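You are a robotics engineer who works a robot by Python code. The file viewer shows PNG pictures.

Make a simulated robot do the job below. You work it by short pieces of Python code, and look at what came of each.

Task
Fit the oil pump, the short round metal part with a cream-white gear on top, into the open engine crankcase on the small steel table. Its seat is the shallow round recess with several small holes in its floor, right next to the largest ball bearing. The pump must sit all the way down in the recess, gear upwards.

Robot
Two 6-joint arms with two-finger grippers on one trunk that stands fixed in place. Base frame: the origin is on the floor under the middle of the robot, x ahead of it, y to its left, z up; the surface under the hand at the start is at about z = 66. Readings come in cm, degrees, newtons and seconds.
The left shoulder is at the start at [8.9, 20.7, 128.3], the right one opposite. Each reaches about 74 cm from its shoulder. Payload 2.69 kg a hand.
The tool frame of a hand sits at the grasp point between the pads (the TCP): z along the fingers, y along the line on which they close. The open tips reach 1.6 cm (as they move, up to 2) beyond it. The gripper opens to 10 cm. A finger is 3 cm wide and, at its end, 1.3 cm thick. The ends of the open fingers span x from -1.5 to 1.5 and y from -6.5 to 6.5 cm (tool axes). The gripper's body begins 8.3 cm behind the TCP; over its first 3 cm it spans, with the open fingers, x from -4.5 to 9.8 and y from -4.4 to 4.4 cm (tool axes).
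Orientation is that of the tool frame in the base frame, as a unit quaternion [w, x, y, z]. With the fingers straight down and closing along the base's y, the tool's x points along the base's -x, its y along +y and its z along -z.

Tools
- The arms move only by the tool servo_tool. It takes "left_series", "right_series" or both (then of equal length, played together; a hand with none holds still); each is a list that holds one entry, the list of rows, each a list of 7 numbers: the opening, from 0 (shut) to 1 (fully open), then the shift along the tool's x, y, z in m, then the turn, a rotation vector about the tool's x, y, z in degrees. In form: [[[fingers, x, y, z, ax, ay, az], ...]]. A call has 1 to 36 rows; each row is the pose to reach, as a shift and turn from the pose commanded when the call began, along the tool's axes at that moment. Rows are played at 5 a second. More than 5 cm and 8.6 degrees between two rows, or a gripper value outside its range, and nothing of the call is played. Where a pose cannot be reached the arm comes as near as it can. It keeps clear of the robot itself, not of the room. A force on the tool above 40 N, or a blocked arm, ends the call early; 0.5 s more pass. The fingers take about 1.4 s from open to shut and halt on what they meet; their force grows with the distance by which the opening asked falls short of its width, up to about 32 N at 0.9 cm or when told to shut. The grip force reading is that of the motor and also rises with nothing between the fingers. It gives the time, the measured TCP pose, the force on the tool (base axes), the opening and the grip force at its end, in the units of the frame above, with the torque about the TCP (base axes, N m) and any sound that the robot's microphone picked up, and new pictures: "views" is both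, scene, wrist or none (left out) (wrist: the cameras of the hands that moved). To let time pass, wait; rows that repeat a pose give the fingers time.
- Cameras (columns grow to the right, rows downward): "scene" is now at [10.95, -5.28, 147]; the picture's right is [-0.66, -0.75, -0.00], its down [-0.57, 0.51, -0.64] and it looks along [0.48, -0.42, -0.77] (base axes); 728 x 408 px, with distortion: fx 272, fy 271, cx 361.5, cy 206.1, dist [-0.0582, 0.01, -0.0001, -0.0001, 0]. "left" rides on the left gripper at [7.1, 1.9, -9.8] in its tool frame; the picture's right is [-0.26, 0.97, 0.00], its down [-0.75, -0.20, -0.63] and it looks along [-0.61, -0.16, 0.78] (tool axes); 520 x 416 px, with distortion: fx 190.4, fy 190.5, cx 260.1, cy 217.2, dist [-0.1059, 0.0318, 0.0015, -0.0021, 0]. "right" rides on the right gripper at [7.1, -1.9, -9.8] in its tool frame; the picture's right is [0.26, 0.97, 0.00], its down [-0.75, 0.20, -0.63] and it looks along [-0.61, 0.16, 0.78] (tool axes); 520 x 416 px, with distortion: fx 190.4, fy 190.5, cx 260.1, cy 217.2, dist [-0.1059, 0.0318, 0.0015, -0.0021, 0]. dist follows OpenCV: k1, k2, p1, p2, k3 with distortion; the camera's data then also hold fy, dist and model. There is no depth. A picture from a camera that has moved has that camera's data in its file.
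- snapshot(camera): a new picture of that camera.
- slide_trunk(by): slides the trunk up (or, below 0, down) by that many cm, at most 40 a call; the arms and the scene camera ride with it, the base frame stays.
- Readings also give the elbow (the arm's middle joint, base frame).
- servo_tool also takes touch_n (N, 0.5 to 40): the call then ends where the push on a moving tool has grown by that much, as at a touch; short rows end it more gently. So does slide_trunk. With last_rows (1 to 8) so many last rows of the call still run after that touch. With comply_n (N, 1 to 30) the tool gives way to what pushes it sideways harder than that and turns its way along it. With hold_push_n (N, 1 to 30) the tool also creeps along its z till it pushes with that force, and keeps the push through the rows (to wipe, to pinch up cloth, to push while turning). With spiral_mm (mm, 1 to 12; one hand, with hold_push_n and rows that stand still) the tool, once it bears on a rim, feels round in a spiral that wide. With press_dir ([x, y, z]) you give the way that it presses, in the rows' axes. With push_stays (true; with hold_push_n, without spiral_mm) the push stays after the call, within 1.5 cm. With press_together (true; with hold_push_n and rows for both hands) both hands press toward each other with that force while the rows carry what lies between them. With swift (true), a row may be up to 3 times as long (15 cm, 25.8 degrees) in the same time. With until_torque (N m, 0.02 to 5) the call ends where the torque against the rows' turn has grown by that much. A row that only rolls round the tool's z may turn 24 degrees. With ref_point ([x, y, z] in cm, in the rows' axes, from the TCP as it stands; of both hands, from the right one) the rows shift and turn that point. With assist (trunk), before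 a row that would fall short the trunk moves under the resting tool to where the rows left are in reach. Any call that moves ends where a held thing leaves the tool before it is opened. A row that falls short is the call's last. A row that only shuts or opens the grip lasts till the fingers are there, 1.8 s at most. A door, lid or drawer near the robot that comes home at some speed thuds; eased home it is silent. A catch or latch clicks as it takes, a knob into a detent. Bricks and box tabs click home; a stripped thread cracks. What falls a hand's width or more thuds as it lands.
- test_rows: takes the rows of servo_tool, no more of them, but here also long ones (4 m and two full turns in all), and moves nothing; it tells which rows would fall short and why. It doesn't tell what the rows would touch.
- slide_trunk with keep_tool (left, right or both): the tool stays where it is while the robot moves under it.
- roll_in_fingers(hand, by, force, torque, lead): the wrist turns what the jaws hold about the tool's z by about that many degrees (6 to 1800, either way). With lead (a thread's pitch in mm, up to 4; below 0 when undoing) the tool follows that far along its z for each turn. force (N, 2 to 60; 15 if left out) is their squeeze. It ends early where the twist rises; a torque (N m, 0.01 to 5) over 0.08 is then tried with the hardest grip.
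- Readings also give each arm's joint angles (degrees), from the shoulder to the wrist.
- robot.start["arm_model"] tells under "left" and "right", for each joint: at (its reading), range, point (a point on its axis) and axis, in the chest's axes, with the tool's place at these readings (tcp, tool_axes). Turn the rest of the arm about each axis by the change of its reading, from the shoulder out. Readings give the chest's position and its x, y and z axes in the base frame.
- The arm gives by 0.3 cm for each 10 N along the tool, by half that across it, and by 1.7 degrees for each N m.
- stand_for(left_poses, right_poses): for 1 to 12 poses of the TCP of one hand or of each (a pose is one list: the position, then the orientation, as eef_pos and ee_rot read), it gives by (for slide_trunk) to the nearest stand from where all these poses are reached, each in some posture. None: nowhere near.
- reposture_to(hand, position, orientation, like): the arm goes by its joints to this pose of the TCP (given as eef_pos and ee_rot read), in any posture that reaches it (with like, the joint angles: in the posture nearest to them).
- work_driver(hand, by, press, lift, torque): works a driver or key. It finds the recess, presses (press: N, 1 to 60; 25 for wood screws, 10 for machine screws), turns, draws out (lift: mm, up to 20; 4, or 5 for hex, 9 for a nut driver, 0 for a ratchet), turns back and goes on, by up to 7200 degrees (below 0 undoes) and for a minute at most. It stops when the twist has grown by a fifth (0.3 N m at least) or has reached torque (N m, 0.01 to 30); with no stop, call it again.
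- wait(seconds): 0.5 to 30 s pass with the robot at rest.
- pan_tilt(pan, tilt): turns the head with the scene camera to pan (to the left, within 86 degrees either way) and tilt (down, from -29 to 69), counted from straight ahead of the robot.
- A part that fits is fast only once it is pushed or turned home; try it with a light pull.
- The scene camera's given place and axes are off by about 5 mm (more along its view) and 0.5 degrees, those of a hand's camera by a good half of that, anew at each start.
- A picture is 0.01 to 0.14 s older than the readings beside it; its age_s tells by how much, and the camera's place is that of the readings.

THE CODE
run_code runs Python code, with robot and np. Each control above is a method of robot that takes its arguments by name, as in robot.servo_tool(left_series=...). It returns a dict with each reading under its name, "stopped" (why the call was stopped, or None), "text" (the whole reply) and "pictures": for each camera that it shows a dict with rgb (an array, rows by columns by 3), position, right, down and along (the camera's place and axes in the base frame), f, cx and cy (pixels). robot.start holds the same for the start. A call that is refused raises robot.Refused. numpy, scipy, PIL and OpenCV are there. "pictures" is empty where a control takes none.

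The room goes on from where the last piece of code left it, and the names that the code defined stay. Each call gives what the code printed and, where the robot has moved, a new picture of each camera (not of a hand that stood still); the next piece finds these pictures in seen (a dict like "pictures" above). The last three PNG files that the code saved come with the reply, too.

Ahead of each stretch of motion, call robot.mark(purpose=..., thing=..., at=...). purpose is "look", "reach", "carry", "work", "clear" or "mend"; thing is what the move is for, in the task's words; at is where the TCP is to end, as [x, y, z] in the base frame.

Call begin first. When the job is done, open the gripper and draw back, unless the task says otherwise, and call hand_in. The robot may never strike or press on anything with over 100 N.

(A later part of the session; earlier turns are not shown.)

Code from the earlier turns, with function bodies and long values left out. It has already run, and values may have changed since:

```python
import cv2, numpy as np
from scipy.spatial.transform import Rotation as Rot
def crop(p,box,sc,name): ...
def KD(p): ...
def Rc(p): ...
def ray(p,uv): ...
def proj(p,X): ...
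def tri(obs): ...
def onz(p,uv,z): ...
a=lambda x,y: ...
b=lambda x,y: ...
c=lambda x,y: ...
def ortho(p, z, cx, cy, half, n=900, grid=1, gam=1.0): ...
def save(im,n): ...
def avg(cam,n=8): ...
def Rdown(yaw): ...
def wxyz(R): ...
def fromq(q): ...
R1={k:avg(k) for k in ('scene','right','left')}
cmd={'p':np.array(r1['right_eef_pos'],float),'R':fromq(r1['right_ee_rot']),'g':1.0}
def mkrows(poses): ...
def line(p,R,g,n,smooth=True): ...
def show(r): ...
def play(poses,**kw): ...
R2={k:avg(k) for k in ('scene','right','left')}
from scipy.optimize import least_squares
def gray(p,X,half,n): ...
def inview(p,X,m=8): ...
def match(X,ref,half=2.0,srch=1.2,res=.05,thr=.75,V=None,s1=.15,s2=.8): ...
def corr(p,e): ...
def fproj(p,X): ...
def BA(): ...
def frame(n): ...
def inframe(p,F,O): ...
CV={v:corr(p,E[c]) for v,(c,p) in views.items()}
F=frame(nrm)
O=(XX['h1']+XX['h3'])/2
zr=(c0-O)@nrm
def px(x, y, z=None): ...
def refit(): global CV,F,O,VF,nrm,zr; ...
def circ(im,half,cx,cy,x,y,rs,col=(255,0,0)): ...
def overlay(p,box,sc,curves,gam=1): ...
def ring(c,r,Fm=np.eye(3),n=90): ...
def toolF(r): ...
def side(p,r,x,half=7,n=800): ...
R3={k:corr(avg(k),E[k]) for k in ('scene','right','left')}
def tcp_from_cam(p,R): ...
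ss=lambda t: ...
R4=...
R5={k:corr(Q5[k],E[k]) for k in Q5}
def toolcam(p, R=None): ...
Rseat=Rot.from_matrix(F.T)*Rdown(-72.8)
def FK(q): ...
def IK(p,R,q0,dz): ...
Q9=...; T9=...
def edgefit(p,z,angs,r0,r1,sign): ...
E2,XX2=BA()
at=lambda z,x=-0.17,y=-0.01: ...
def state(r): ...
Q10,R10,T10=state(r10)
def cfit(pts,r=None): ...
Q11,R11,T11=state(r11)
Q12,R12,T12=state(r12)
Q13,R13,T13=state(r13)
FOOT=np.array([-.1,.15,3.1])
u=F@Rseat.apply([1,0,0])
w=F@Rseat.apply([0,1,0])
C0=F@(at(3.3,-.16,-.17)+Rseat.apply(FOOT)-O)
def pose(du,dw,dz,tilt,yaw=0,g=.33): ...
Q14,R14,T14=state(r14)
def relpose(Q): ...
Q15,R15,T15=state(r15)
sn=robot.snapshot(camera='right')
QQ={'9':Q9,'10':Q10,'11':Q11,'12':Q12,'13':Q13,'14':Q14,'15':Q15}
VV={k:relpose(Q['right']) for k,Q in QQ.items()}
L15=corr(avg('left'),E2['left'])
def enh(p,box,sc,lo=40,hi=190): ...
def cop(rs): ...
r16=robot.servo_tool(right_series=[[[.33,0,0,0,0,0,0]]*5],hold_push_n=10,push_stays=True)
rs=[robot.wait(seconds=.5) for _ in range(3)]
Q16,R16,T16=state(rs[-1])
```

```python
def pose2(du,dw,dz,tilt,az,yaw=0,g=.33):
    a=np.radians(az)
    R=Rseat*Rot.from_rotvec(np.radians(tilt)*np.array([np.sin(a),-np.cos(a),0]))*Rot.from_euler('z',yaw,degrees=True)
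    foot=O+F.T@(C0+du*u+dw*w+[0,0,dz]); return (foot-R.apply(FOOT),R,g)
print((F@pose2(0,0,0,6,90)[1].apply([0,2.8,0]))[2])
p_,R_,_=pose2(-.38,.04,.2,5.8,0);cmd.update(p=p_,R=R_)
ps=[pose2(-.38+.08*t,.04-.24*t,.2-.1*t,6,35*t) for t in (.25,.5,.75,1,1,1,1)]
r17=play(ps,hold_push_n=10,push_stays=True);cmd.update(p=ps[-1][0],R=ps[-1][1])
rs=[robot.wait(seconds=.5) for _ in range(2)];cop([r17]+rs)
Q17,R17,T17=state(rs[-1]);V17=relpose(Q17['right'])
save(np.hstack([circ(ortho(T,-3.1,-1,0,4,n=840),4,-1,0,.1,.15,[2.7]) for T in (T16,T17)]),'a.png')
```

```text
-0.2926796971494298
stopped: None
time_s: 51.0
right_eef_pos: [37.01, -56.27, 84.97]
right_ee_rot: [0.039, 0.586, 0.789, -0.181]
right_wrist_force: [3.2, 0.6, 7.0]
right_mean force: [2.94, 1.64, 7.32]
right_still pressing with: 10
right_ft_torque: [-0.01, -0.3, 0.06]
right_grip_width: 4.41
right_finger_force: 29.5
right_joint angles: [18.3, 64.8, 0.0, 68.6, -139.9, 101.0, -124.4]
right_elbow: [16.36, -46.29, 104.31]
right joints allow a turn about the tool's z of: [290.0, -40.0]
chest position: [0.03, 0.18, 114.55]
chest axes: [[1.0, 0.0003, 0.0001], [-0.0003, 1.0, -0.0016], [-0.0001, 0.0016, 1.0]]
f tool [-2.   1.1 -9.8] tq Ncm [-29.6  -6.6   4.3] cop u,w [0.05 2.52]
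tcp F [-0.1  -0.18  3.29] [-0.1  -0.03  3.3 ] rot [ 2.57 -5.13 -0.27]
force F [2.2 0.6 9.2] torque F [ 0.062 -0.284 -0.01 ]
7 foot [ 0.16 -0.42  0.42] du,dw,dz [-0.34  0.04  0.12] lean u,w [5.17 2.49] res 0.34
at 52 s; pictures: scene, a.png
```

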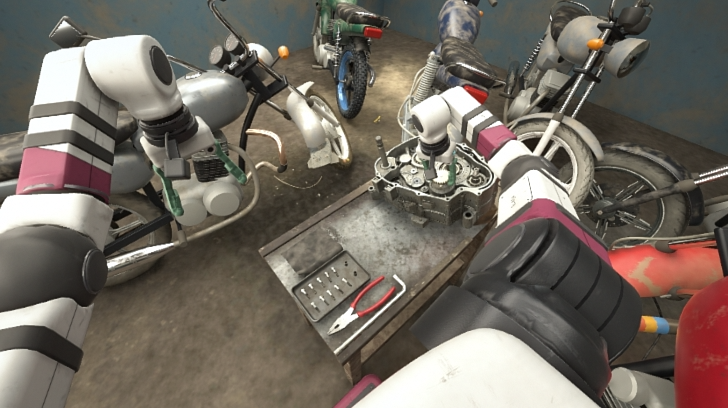

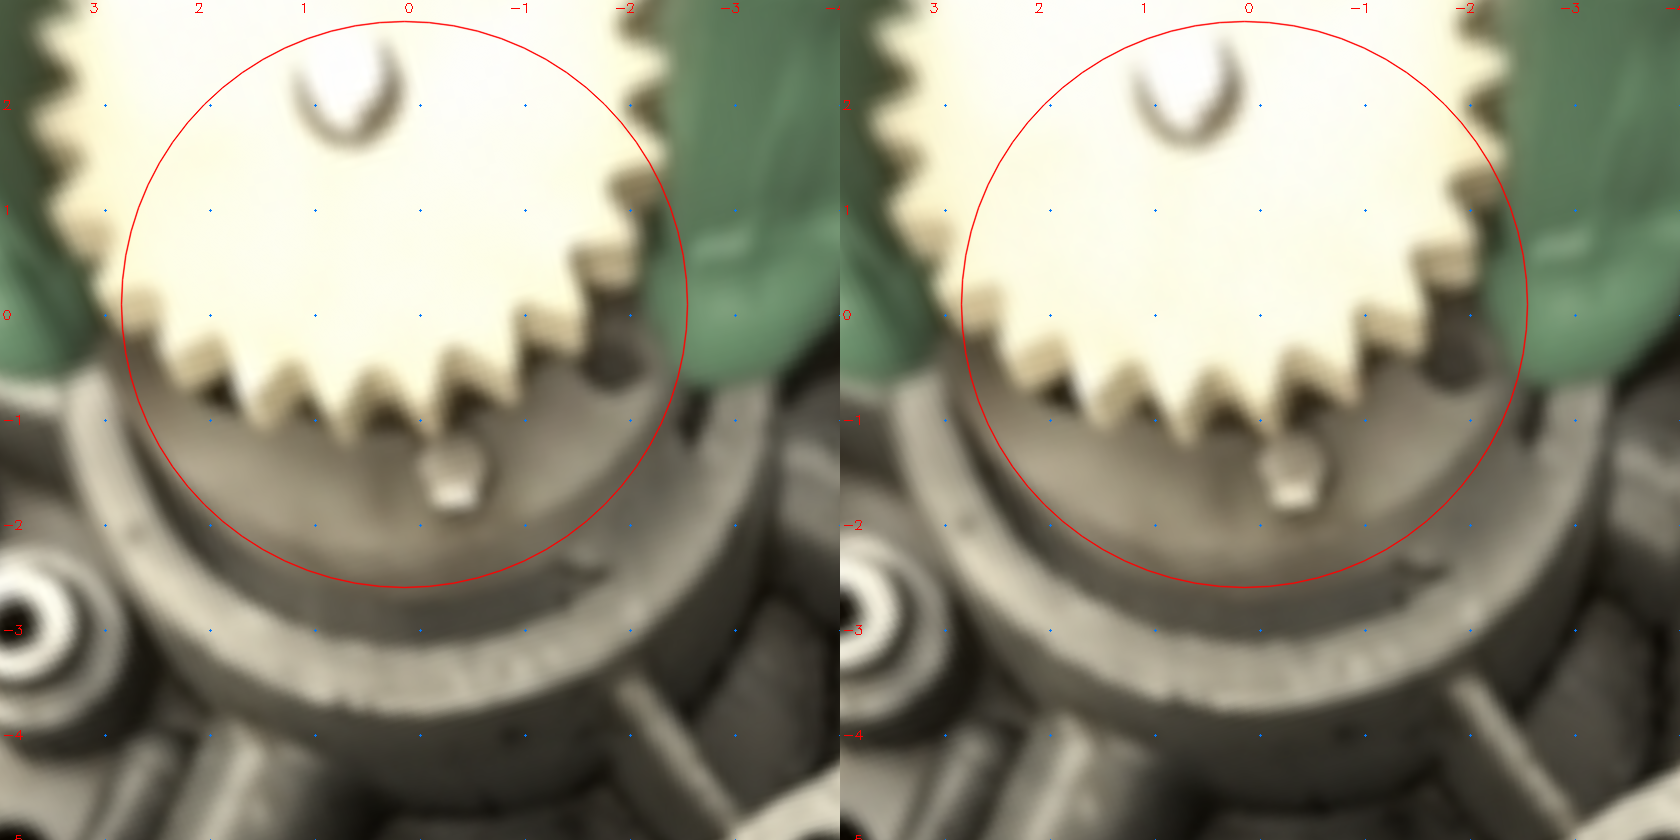

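```python
ps=[pose2(-.30+.55*t,-.2+.2*t,.1,6,35-10*t) for t in (.17,.33,.5,.67,.83,1,1,1)]
r18=play(ps,hold_push_n=10,push_stays=True);cmd.update(p=ps[-1][0],R=ps[-1][1])
rs=[robot.wait(seconds=.5) for _ in range(2)];cop([r18]+rs)
Q18,R18,T18=state(rs[-1]);V18=relpose(Q18['right'])
save(np.hstack([circ(ortho(T,-3.1,-1,0,4,n=840),4,-1,0,.1,.15,[2.7]) for T in (T17,T18)]),'a.png')
```

```text
stopped: None
time_s: 53.8
right_eef_pos: [36.94, -55.93, 84.89]
right_ee_rot: [0.043, 0.585, 0.789, -0.184]
right_wrist_force: [3.2, -1.2, 10.0]
right_mean force: [2.99, -1.37, 10.11]
right_still pressing with: 10
right_ft_torque: [-0.02, 0.05, -0.01]
right_grip_width: 4.41
right_finger_force: 29.4
right_joint angles: [17.4, 64.6, 0.0, 70.7, -140.2, 101.5, -123.0]
right_elbow: [15.94, -46.75, 103.85]
right joints allow a turn about the tool's z of: [290.0, -50.0]
chest position: [0.02, 0.13, 114.55]
chest axes: [[1.0, 0.0, 0.0003], [0.0, 1.0, -0.0012], [-0.0003, 0.0012, 1.0]]
f tool [ -5.2  -0.  -10.3] tq Ncm [6.2 0.3 0.2] cop u,w [ 1.7  -0.75]
tcp F [-0.23  0.48  3.31] [-0.16  0.32  3.3 ] rot [ 2.59 -5.87 -0.29]
force F [ 1.9 -3.4  9.4] torque F [-0.038  0.085 -0.015]
7 foot [ 0.03 -0.04  0.39] du,dw,dz [0.06 0.03 0.09] lean u,w [5.79 2.61] res 0.71
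at 55 s; pictures: scene, right, a.png
```

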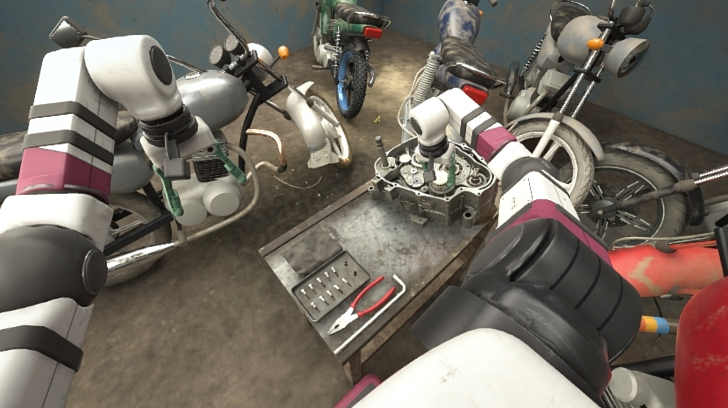

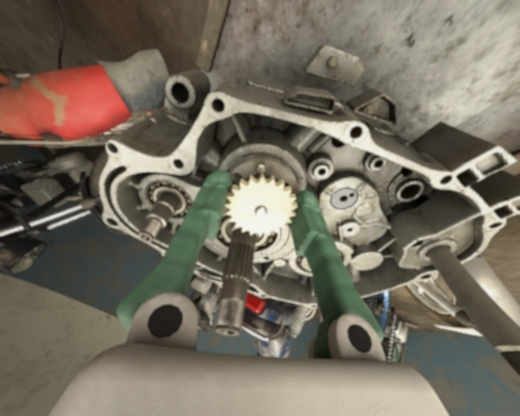

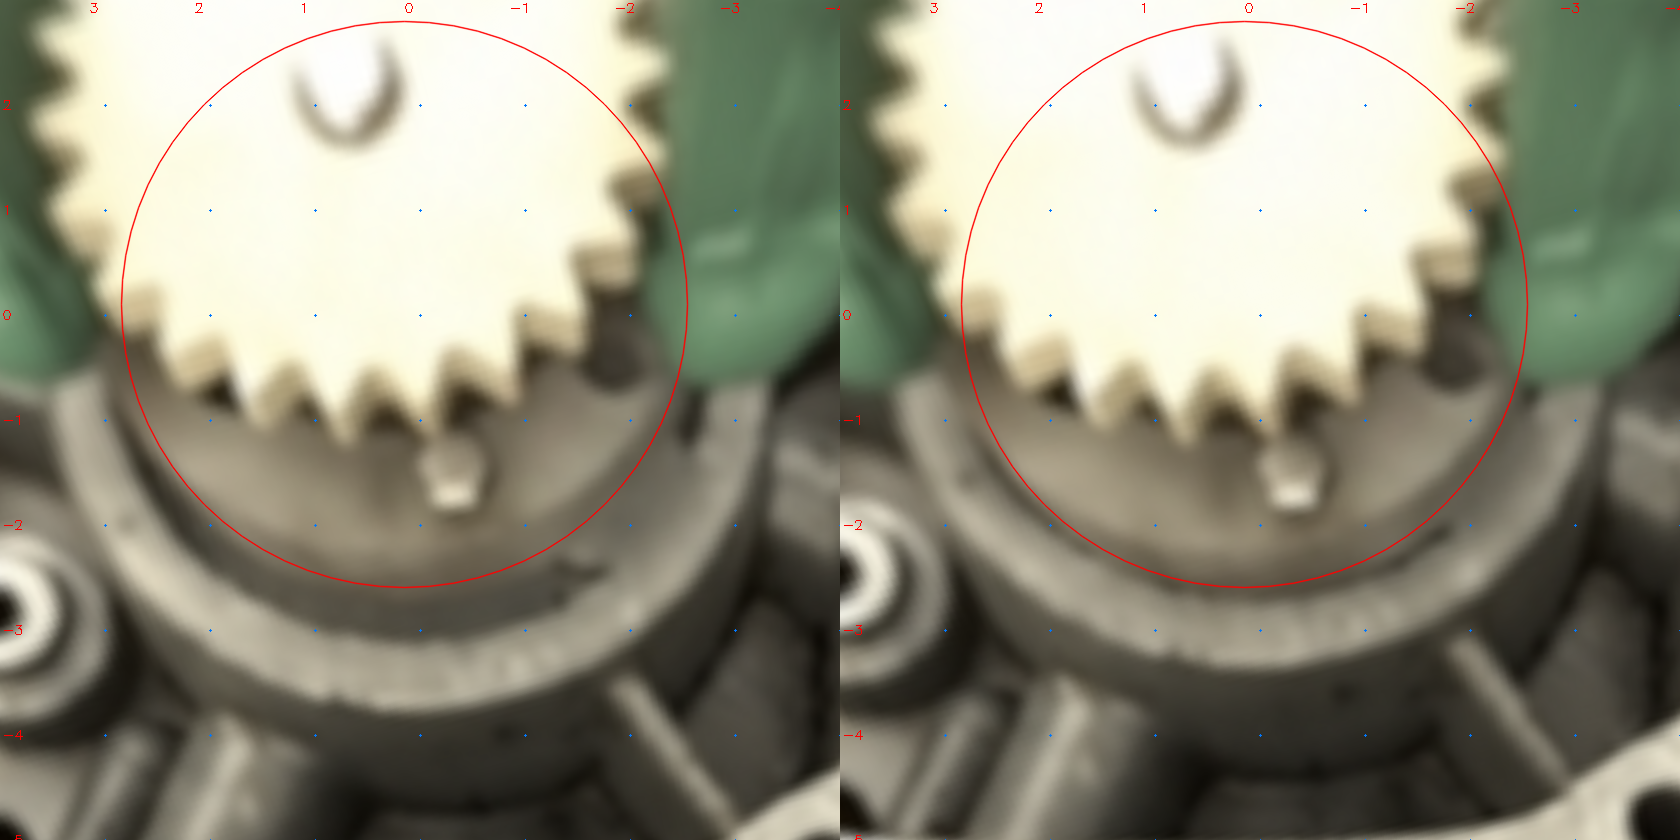

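```python
PV={'r3':R3['right'],'r4':R4['right'],'r5':R5['right'],'l3':R3['left'],'l5':R5['left'],'s3':R3['scene']}
ZT=66.06
pts=[[x,y,ZT] for x in np.arange(26,44,1.5) for y in np.arange(-46,-29,1.5) if 4.8<np.hypot(x-32,y+38.8)<11 and not(x<34 and y>-36) and not (y>-31)]
obs={k:[] for k in PV}
for X in pts:
    o=match(X,'ref',half=1.2,srch=.6,res=.04,thr=.8,V={'ref':CV['r2'],**PV})
    for k in PV:
        if k in o: obs[k].append((X,o[k]))
PC={}
for k,p in PV.items():
    Xs=np.array([a_ for a_,_ in obs[k]]);uv=np.array([b_ for _,b_ in obs[k]])
    s=least_squares(lambda e:np.r_[(fproj(corr(p,e),Xs)-uv).ravel()/.2,e/[.15,.15,.15,.1,.1,.1]],np.zeros(6),loss='soft_l1')
    PC[k]=corr(p,s.x);print(k,len(Xs),s.x.round(2),np.median(abs(s.fun[:-6])).round(2))
def oe(p,z,n=600,half=4):
    im=ortho(p,z,32,-38.4,half,n=n,grid=1).astype(float);return np.clip((im-30)*1.5,0,255).astype(np.uint8)
for z,rr,nm in ((68.75,[2.4],'a.png'),(67.25,[2.28,2.8],'b.png'),(66.06,[2.8],'c.png')):
    save(np.vstack([np.hstack([circ(oe(PC[k],z),4,32,-38.4,32.0,-38.85,rr) for k in row]) for row in (('r3','r4','r5'),('l3','l5','s3'))]),nm)
```

```text
r3 20 [-0.14  0.03 -0.17  0.01  0.01 -0.  ] 0.89
r4 29 [-0.02 -0.   -0.08 -0.01  0.1  -0.08] 0.68
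r5 22 [-0.13 -0.12 -0.19 -0.02  0.07 -0.02] 1.29
l3 10 [-0.15 -0.07 -0.04 -0.   -0.08  0.01] 0.49
l5 17 [-0.06 -0.05 -0.12 -0.05 -0.07 -0.06] 0.48
s3 30 [-0.02 -0.05 -0.33  0.    0.01  0.06] 0.28
at 55 s; pictures: a.png, b.png, c.png
```

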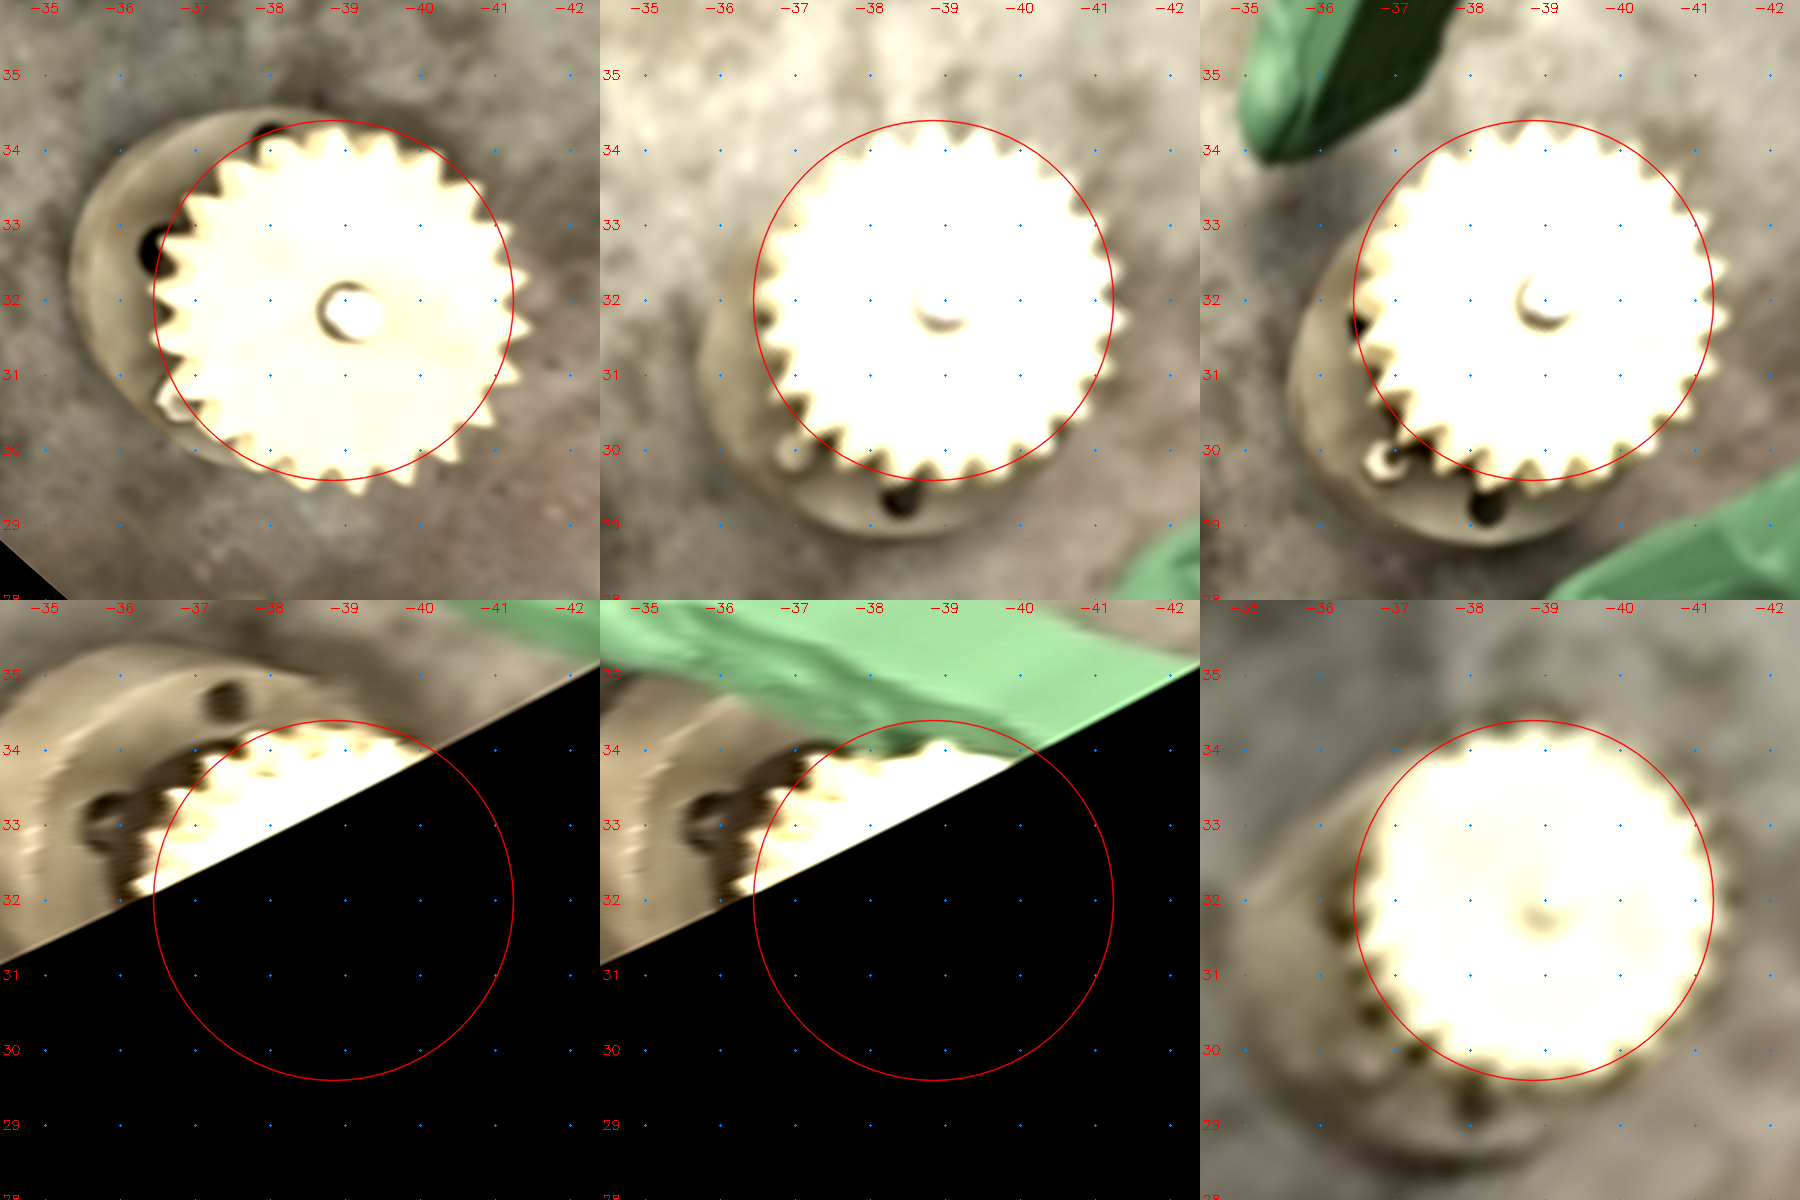

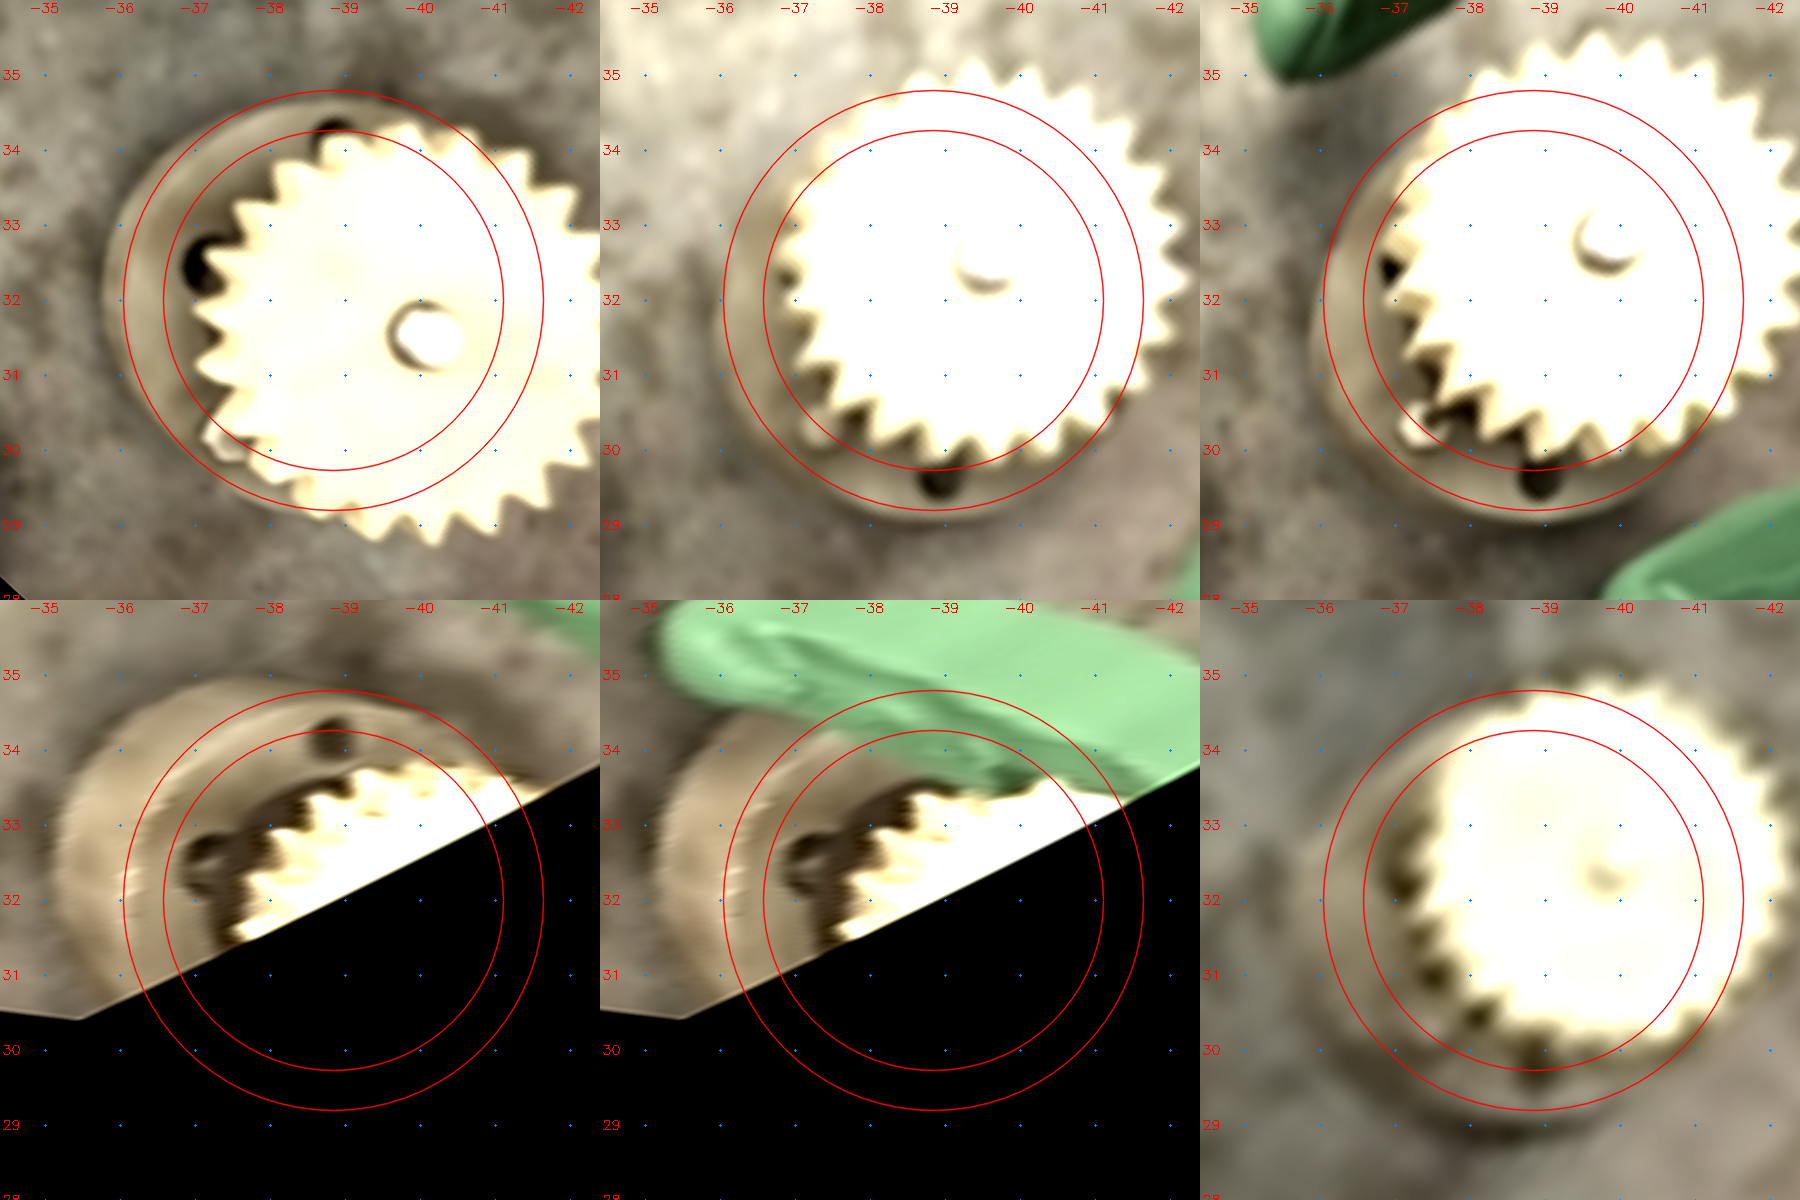

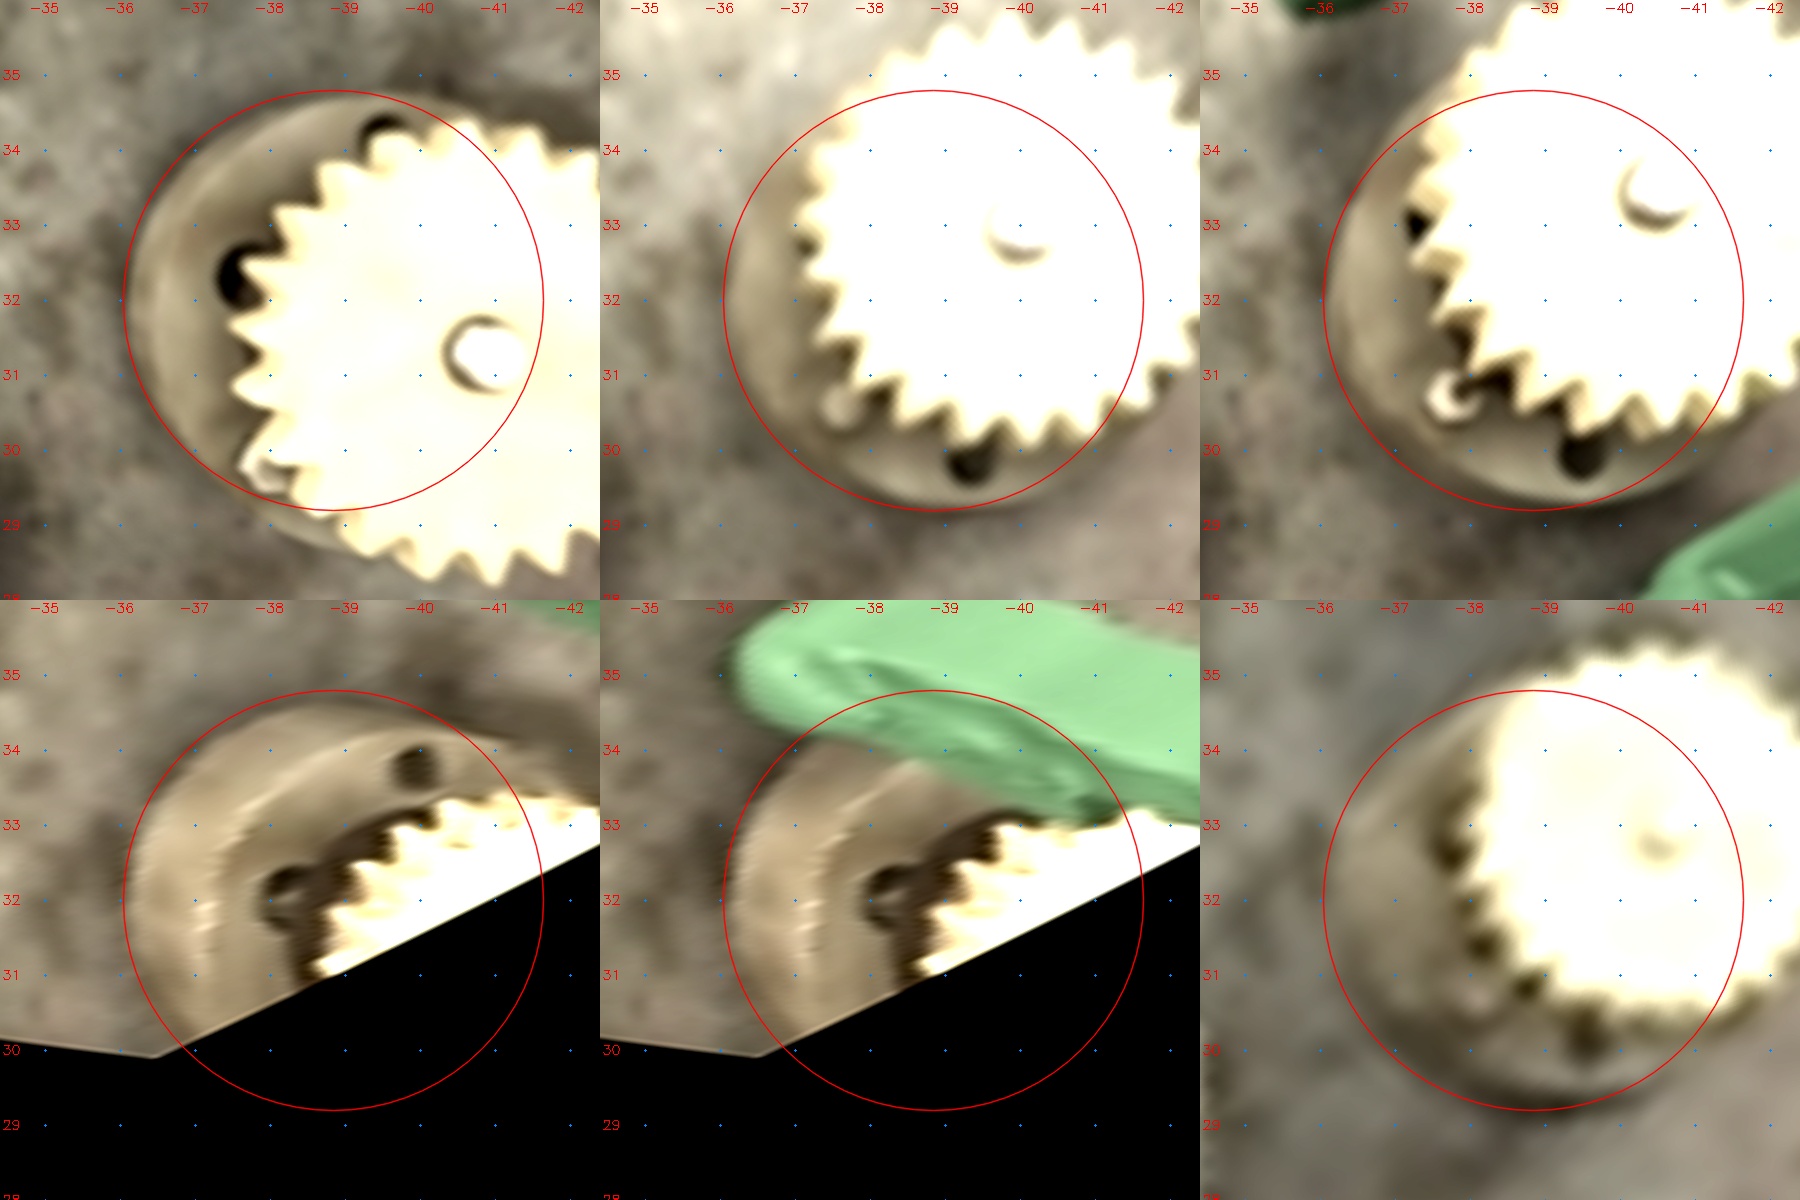

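```python
ps=[pose2(.25-.2*t,0,.1-.1*t,6*(1-t),25,g=.3) for t in (.12,.25,.4,.55,.7,.85,1,1)]
r19=play(ps,hold_push_n=16,push_stays=True);cmd.update(p=ps[-1][0],R=ps[-1][1])
Q19,R19,T19=state(r19);V19=relpose(Q19['right'])
r20=robot.servo_tool(right_series=[[[.3,0,0,0,0,0,0]]*9],hold_push_n=30,push_stays=True);show(r20);cop([r20])
Q20,R20,T20=state(r20);V20=relpose(Q20['right'])
save(np.hstack([circ(ortho(T,-3.1,-1,0,4,n=840),4,-1,0,.1,.15,[2.7]) for T in (T19,T20)]),'a.png')
```

```text
stopped: None
time_s: 56.7
right_eef_pos: [36.82, -56.24, 85.02]
right_ee_rot: [0.023, 0.593, 0.793, -0.138]
right_wrist_force: [0.6, 3.1, 14.0]
right_still pressing with: 16
right_ft_torque: [-0.13, -0.17, 0.09]
right_grip_width: 4.41
right_finger_force: 29.5
right_joint angles: [17.8, 66.3, 0.0, 64.5, -133.5, 98.4, -126.5]
right_elbow: [16.11, -46.93, 104.82]
right joints allow a turn about the tool's z of: [300.0, -40.0]
chest position: [-0.17, 0.31, 114.53]
chest axes: [[1.0, 0.0003, 0.0014], [-0.0003, 1.0, -0.0033], [-0.0014, 0.0033, 1.0]]
tcp F [-0.2   0.01  3.21] [-0.28 -0.02  3.34] rot [-0.29 -0.63 -0.08]
force F [-1.3 -0.3 14.3] torque F [-0.135 -0.187  0.029]
7 foot [ 0.04 -0.05  0.3 ] du,dw,dz [ 0.05  0.03 -0.  ] lean u,w [ 0.54 -0.31] res 0.41
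stopped: None
time_s: 58.6
right_eef_pos: [36.8, -56.22, 85.01]
right_ee_rot: [0.024, 0.593, 0.793, -0.138]
right_wrist_force: [1.5, 4.6, 29.2]
right_mean force: [1.08, 4.86, 25.44]
right_still pressing with: 30
right_ft_torque: [-0.01, -0.02, 0.06]
right_grip_width: 4.41
right_finger_force: 29.4
right_joint angles: [18.2, 66.0, 0.0, 63.5, -133.9, 98.0, -127.1]
right_elbow: [15.86, -46.7, 104.44]
right joints allow a turn about the tool's z of: [300.0, -40.0]
chest position: [-0.23, 0.71, 114.61]
chest axes: [[1.0, 0.0002, 0.0026], [-0.0002, 1.0, -0.0058], [-0.0026, 0.0058, 1.0]]
f tool [ -1.2  -2.8 -26.9] tq Ncm [-2.8 -2.6 -5.1] cop u,w [0.14 0.27]
tcp F [-0.2   0.02  3.21] [-0.3  -0.    3.33] rot [-0.36 -0.72 -0.06]
force F [-2.5 -2.5 29.4] torque F [-0.017 -0.034  0.052]
7 foot [ 0.04 -0.04  0.3 ] du,dw,dz [ 0.05  0.04 -0.  ] lean u,w [ 0.54 -0.28] res 0.38
at 59 s; pictures: scene, right, left, a.png
```

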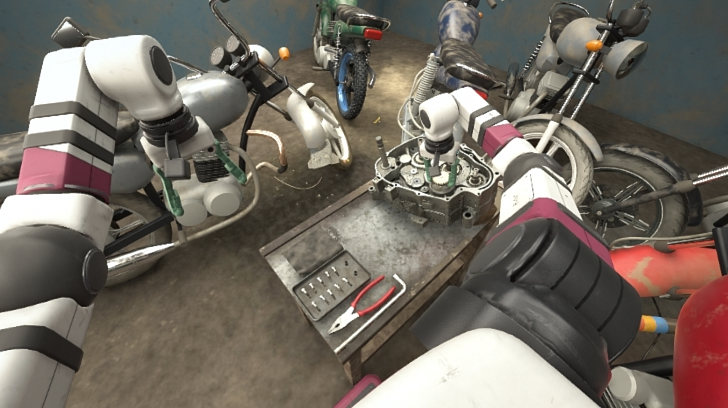

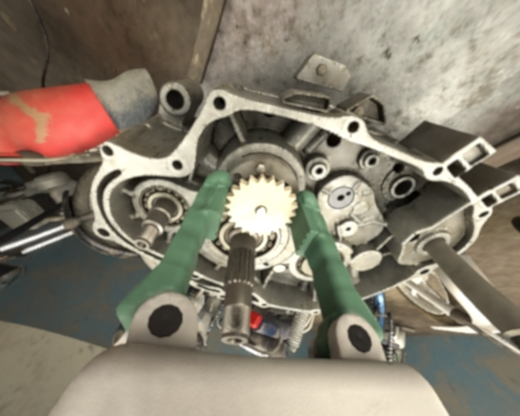

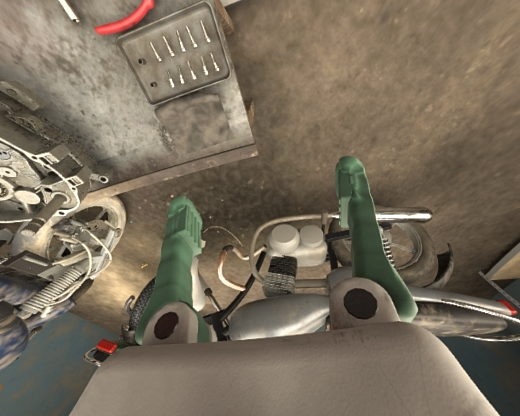

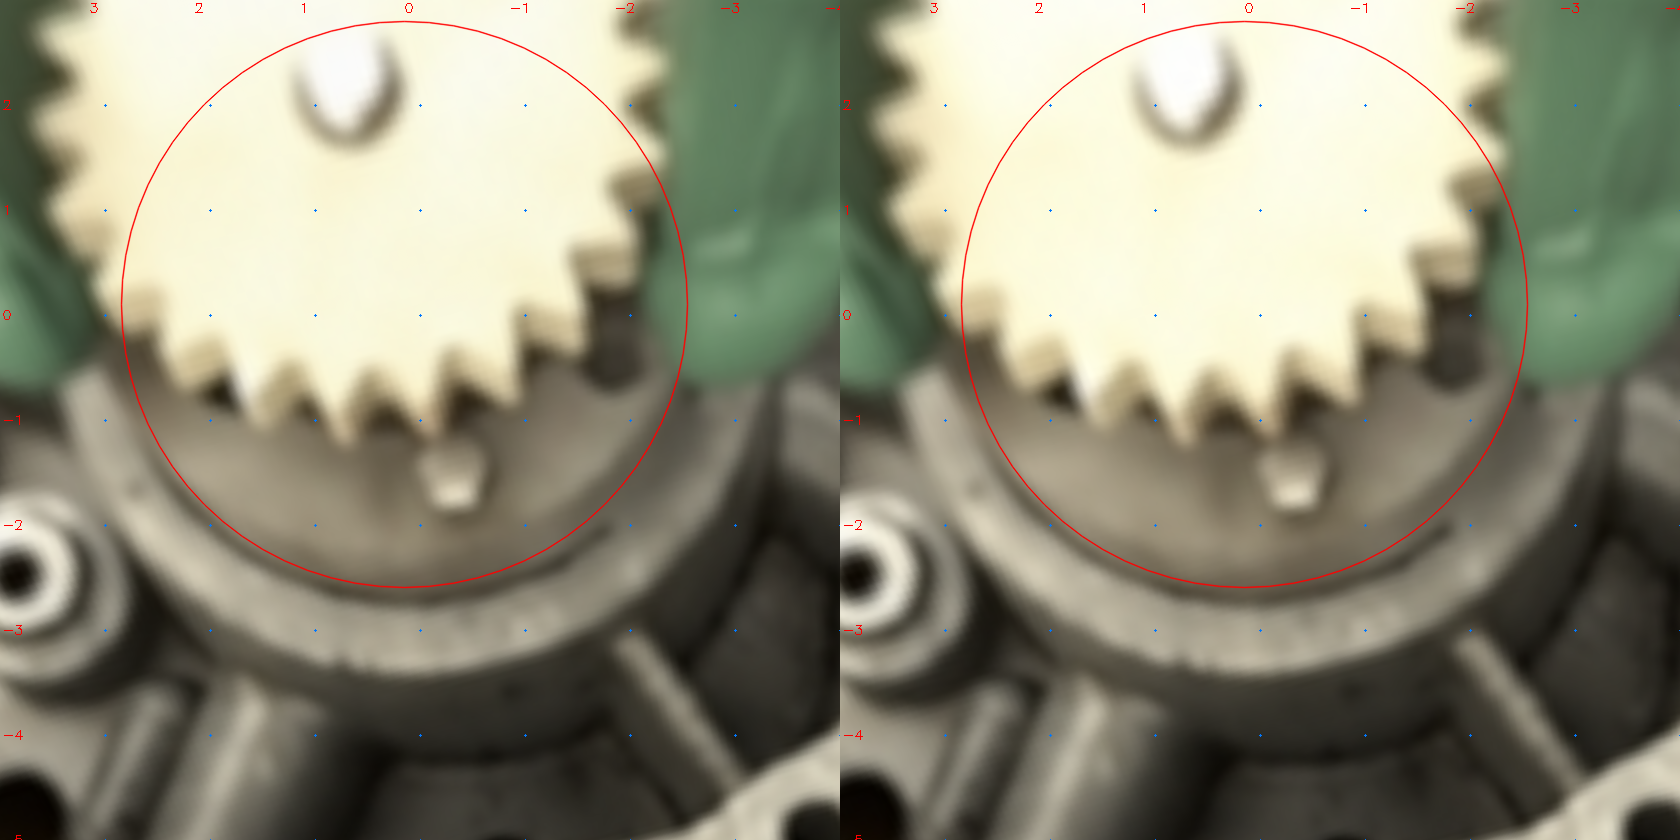

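```python
ps=[pose2(.03,-.04,0,0,0,0,g=.3)]+[pose2(.02,-.07,0,0,0,-2*i,g=.3) for i in range(1,12)]
r21=play(ps,hold_push_n=12,push_stays=True,until_torque=0.45)
if not r21['stopped']: cmd.update(p=ps[-1][0],R=ps[-1][1])
Q21,R21,T21=state(r21);V21=relpose(Q21['right'])
save(np.hstack([circ(ortho(T,-3.1,-1,0,4,n=840),4,-1,0,.1,.15,[2.7]) for T in (T20,T21)]),'a.png')
```

```text
stopped: None
time_s: 61.4
right_eef_pos: [36.75, -56.42, 84.92]
right_ee_rot: [-0.004, 0.433, 0.891, -0.139]
right_wrist_force: [0.8, 1.2, 11.1]
right_still pressing with: 12
right_ft_torque: [0.02, -0.27, -0.03]
right_grip_width: 4.41
right_finger_force: 29.8
right_joint angles: [18.0, 66.5, 0.0, 64.3, -133.4, 98.4, -148.4]
right_elbow: [16.22, -47.26, 105.02]
right joints allow a turn about the tool's z of: [320.0, -20.0]
chest position: [-0.04, 0.14, 114.58]
chest axes: [[1.0, 0.0001, 0.001], [-0.0001, 1.0, -0.0017], [-0.001, 0.0017, 1.0]]
tcp F [-0.36 -0.15  3.18] [-0.33 -0.17  3.19] rot [ -0.22  -0.56 -21.83]
force F [-0.7 -1.5 11.1] torque F [ 0.032 -0.255 -0.09 ]
7 foot [ 0.03 -0.32  0.3 ] du,dw,dz [-0.22 -0.06 -0.  ] lean u,w [ 0.32 -0.27] res 0.63
at 61 s; pictures: scene, right, left, a.png
```

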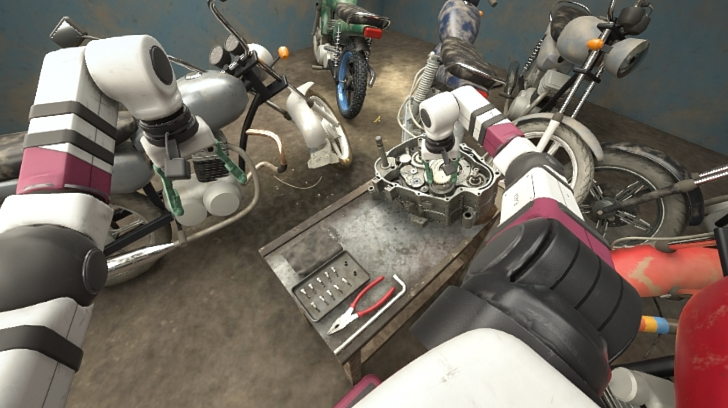

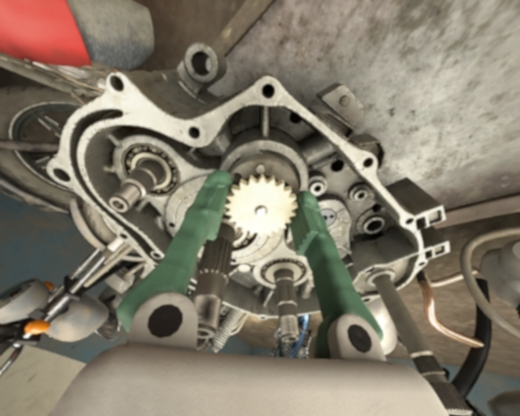

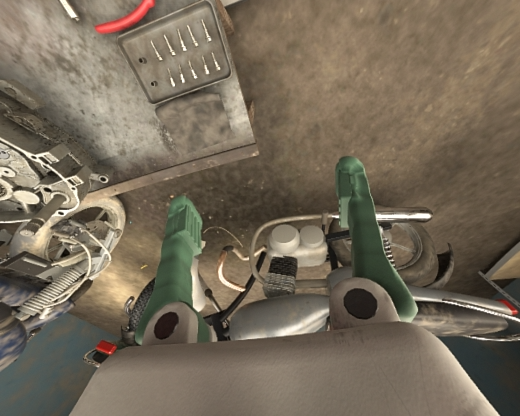

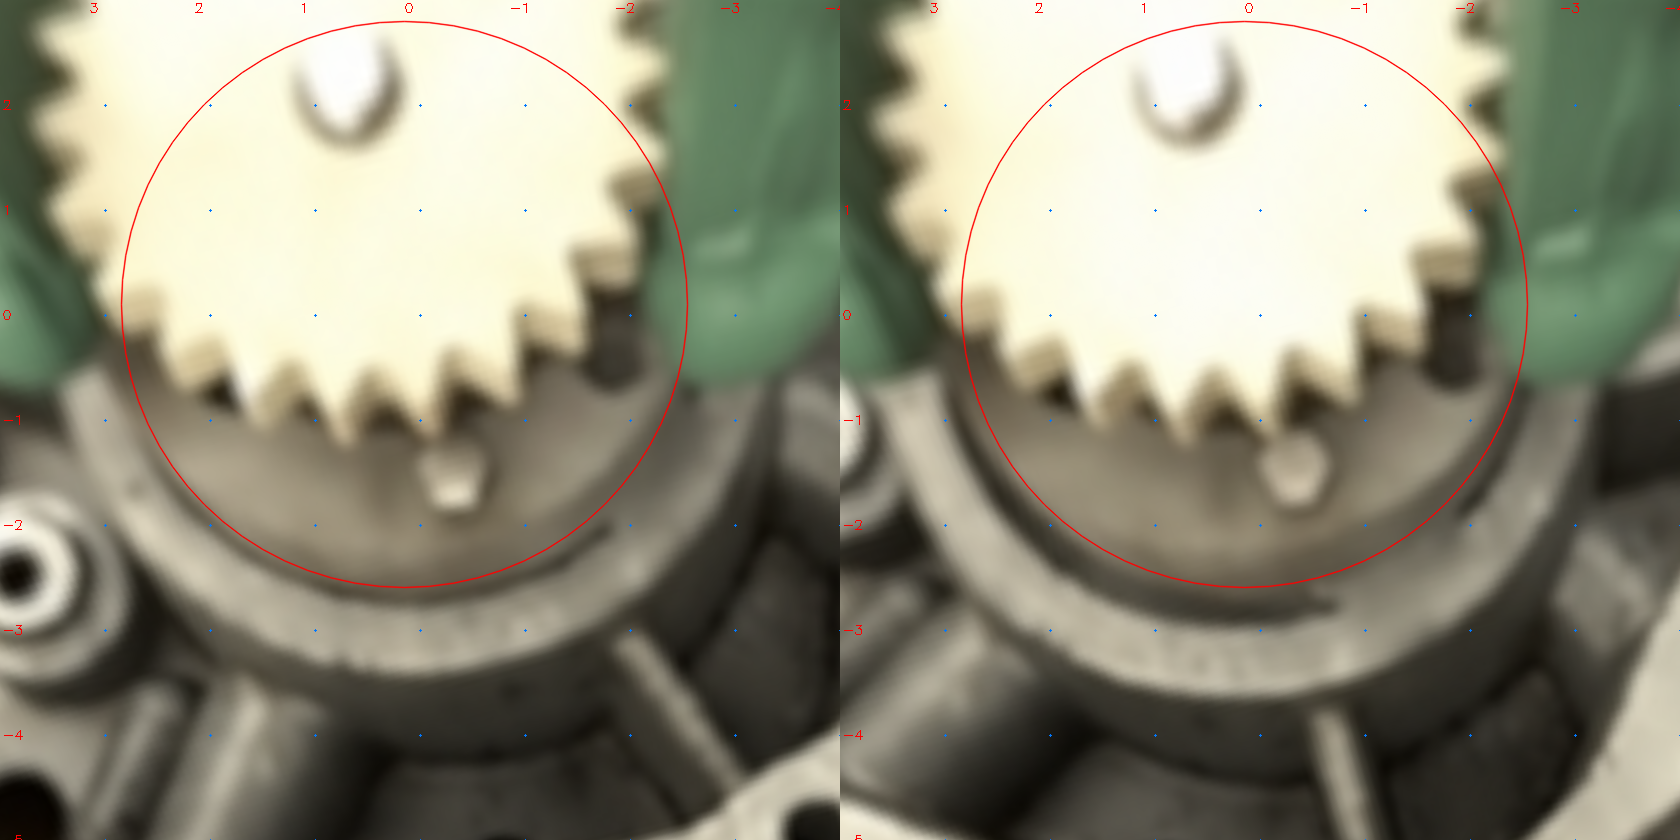

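```python
p_,R_,_=pose2(-.17,-.05,0,0,0,-22);cmd.update(p=p_,R=R_)
ps=[pose2(-.17+.17*t,-.05+.25*t,.17*t,4*t,-60,-22,g=.3) for t in (.33,.67,1)]
ys=np.r_[-18,-14,-10,-6,-2,2,np.linspace(8,180,27)]
ps+=[pose2(0,.2,.17,4,-60,y,g=.3) for y in ys]
rows=mkrows(ps)
# keep the rotation vector continuous past 180 degrees
for i in range(1,len(rows)):
    a_=np.array(rows[i][4:]);b_=np.array(rows[i-1][4:])
    if np.linalg.norm(a_-b_)>90: n_=np.linalg.norm(a_);rows[i][4:]=list(map(float,a_*(n_-360)/n_))
t=robot.test_rows(right_series=[rows]);print(len(rows),t['text'])
if 'every row is in reach' in t['text']:
    r22=robot.servo_tool(right_series=[rows],hold_push_n=8,push_stays=True,until_torque=0.28);show(r22)
    if not r22['stopped']: cmd.update(p=ps[-1][0],R=ps[-1][1])
    cop([r22]);Q22,R22,T22=state(r22)
    save(np.hstack([circ(ortho(T,-3.1,-1,0,4,n=840),4,-1,0,.1,.15,[2.7]) for T in (T21,T22)]),'a.png')
    try: V22=relpose(Q22['right'])
    except Exception as e: print(e)
```

```text
36 every row is in reach
stopped: stopped in row 7 (right hand): the torque grew by the amount asked; the commanded pose is now the measured one
time_s: 63.9
right_eef_pos: [36.88, -56.19, 85.11]
right_ee_rot: [0.029, 0.485, 0.864, -0.13]
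right_wrist_force: [0.8, 2.4, 0.6]
right_ft_torque: [0.06, -0.01, -0.04]
right_grip_width: 4.41
right_finger_force: 29.8
right_joint angles: [14.6, 68.3, 0.0, 68.8, -130.1, 95.7, -138.4]
right_elbow: [14.78, -47.44, 105.31]
right joints allow a turn about the tool's z of: [310.0, -30.0]
chest position: [0.11, -0.06, 114.64]
chest axes: [[1.0, 0.0002, -0.0005], [-0.0002, 1.0, 0.0001], [0.0005, -0.0001, 1.0]]
stopped in row 7 (right hand): the torque grew by the amount asked; the commanded pose is now the measured one
f tool [ 1.3  1.5 -2.4] tq Ncm [-3.3  5.4  3.7] cop u,w [ 0.71 -0.73]
tcp F [-0.2  -0.05  3.35] [-0.24  0.    3.44] rot [ -2.76  -2.18 -14.65]
force F [0.6 2.2 1.3] torque F [ 0.065 -0.    -0.033]
6 foot [ 0.22 -0.11  0.44] du,dw,dz [-0.07  0.19  0.14] lean u,w [ 1.74 -2.86] res 0.38
at 64 s; pictures: scene, right, a.png
```

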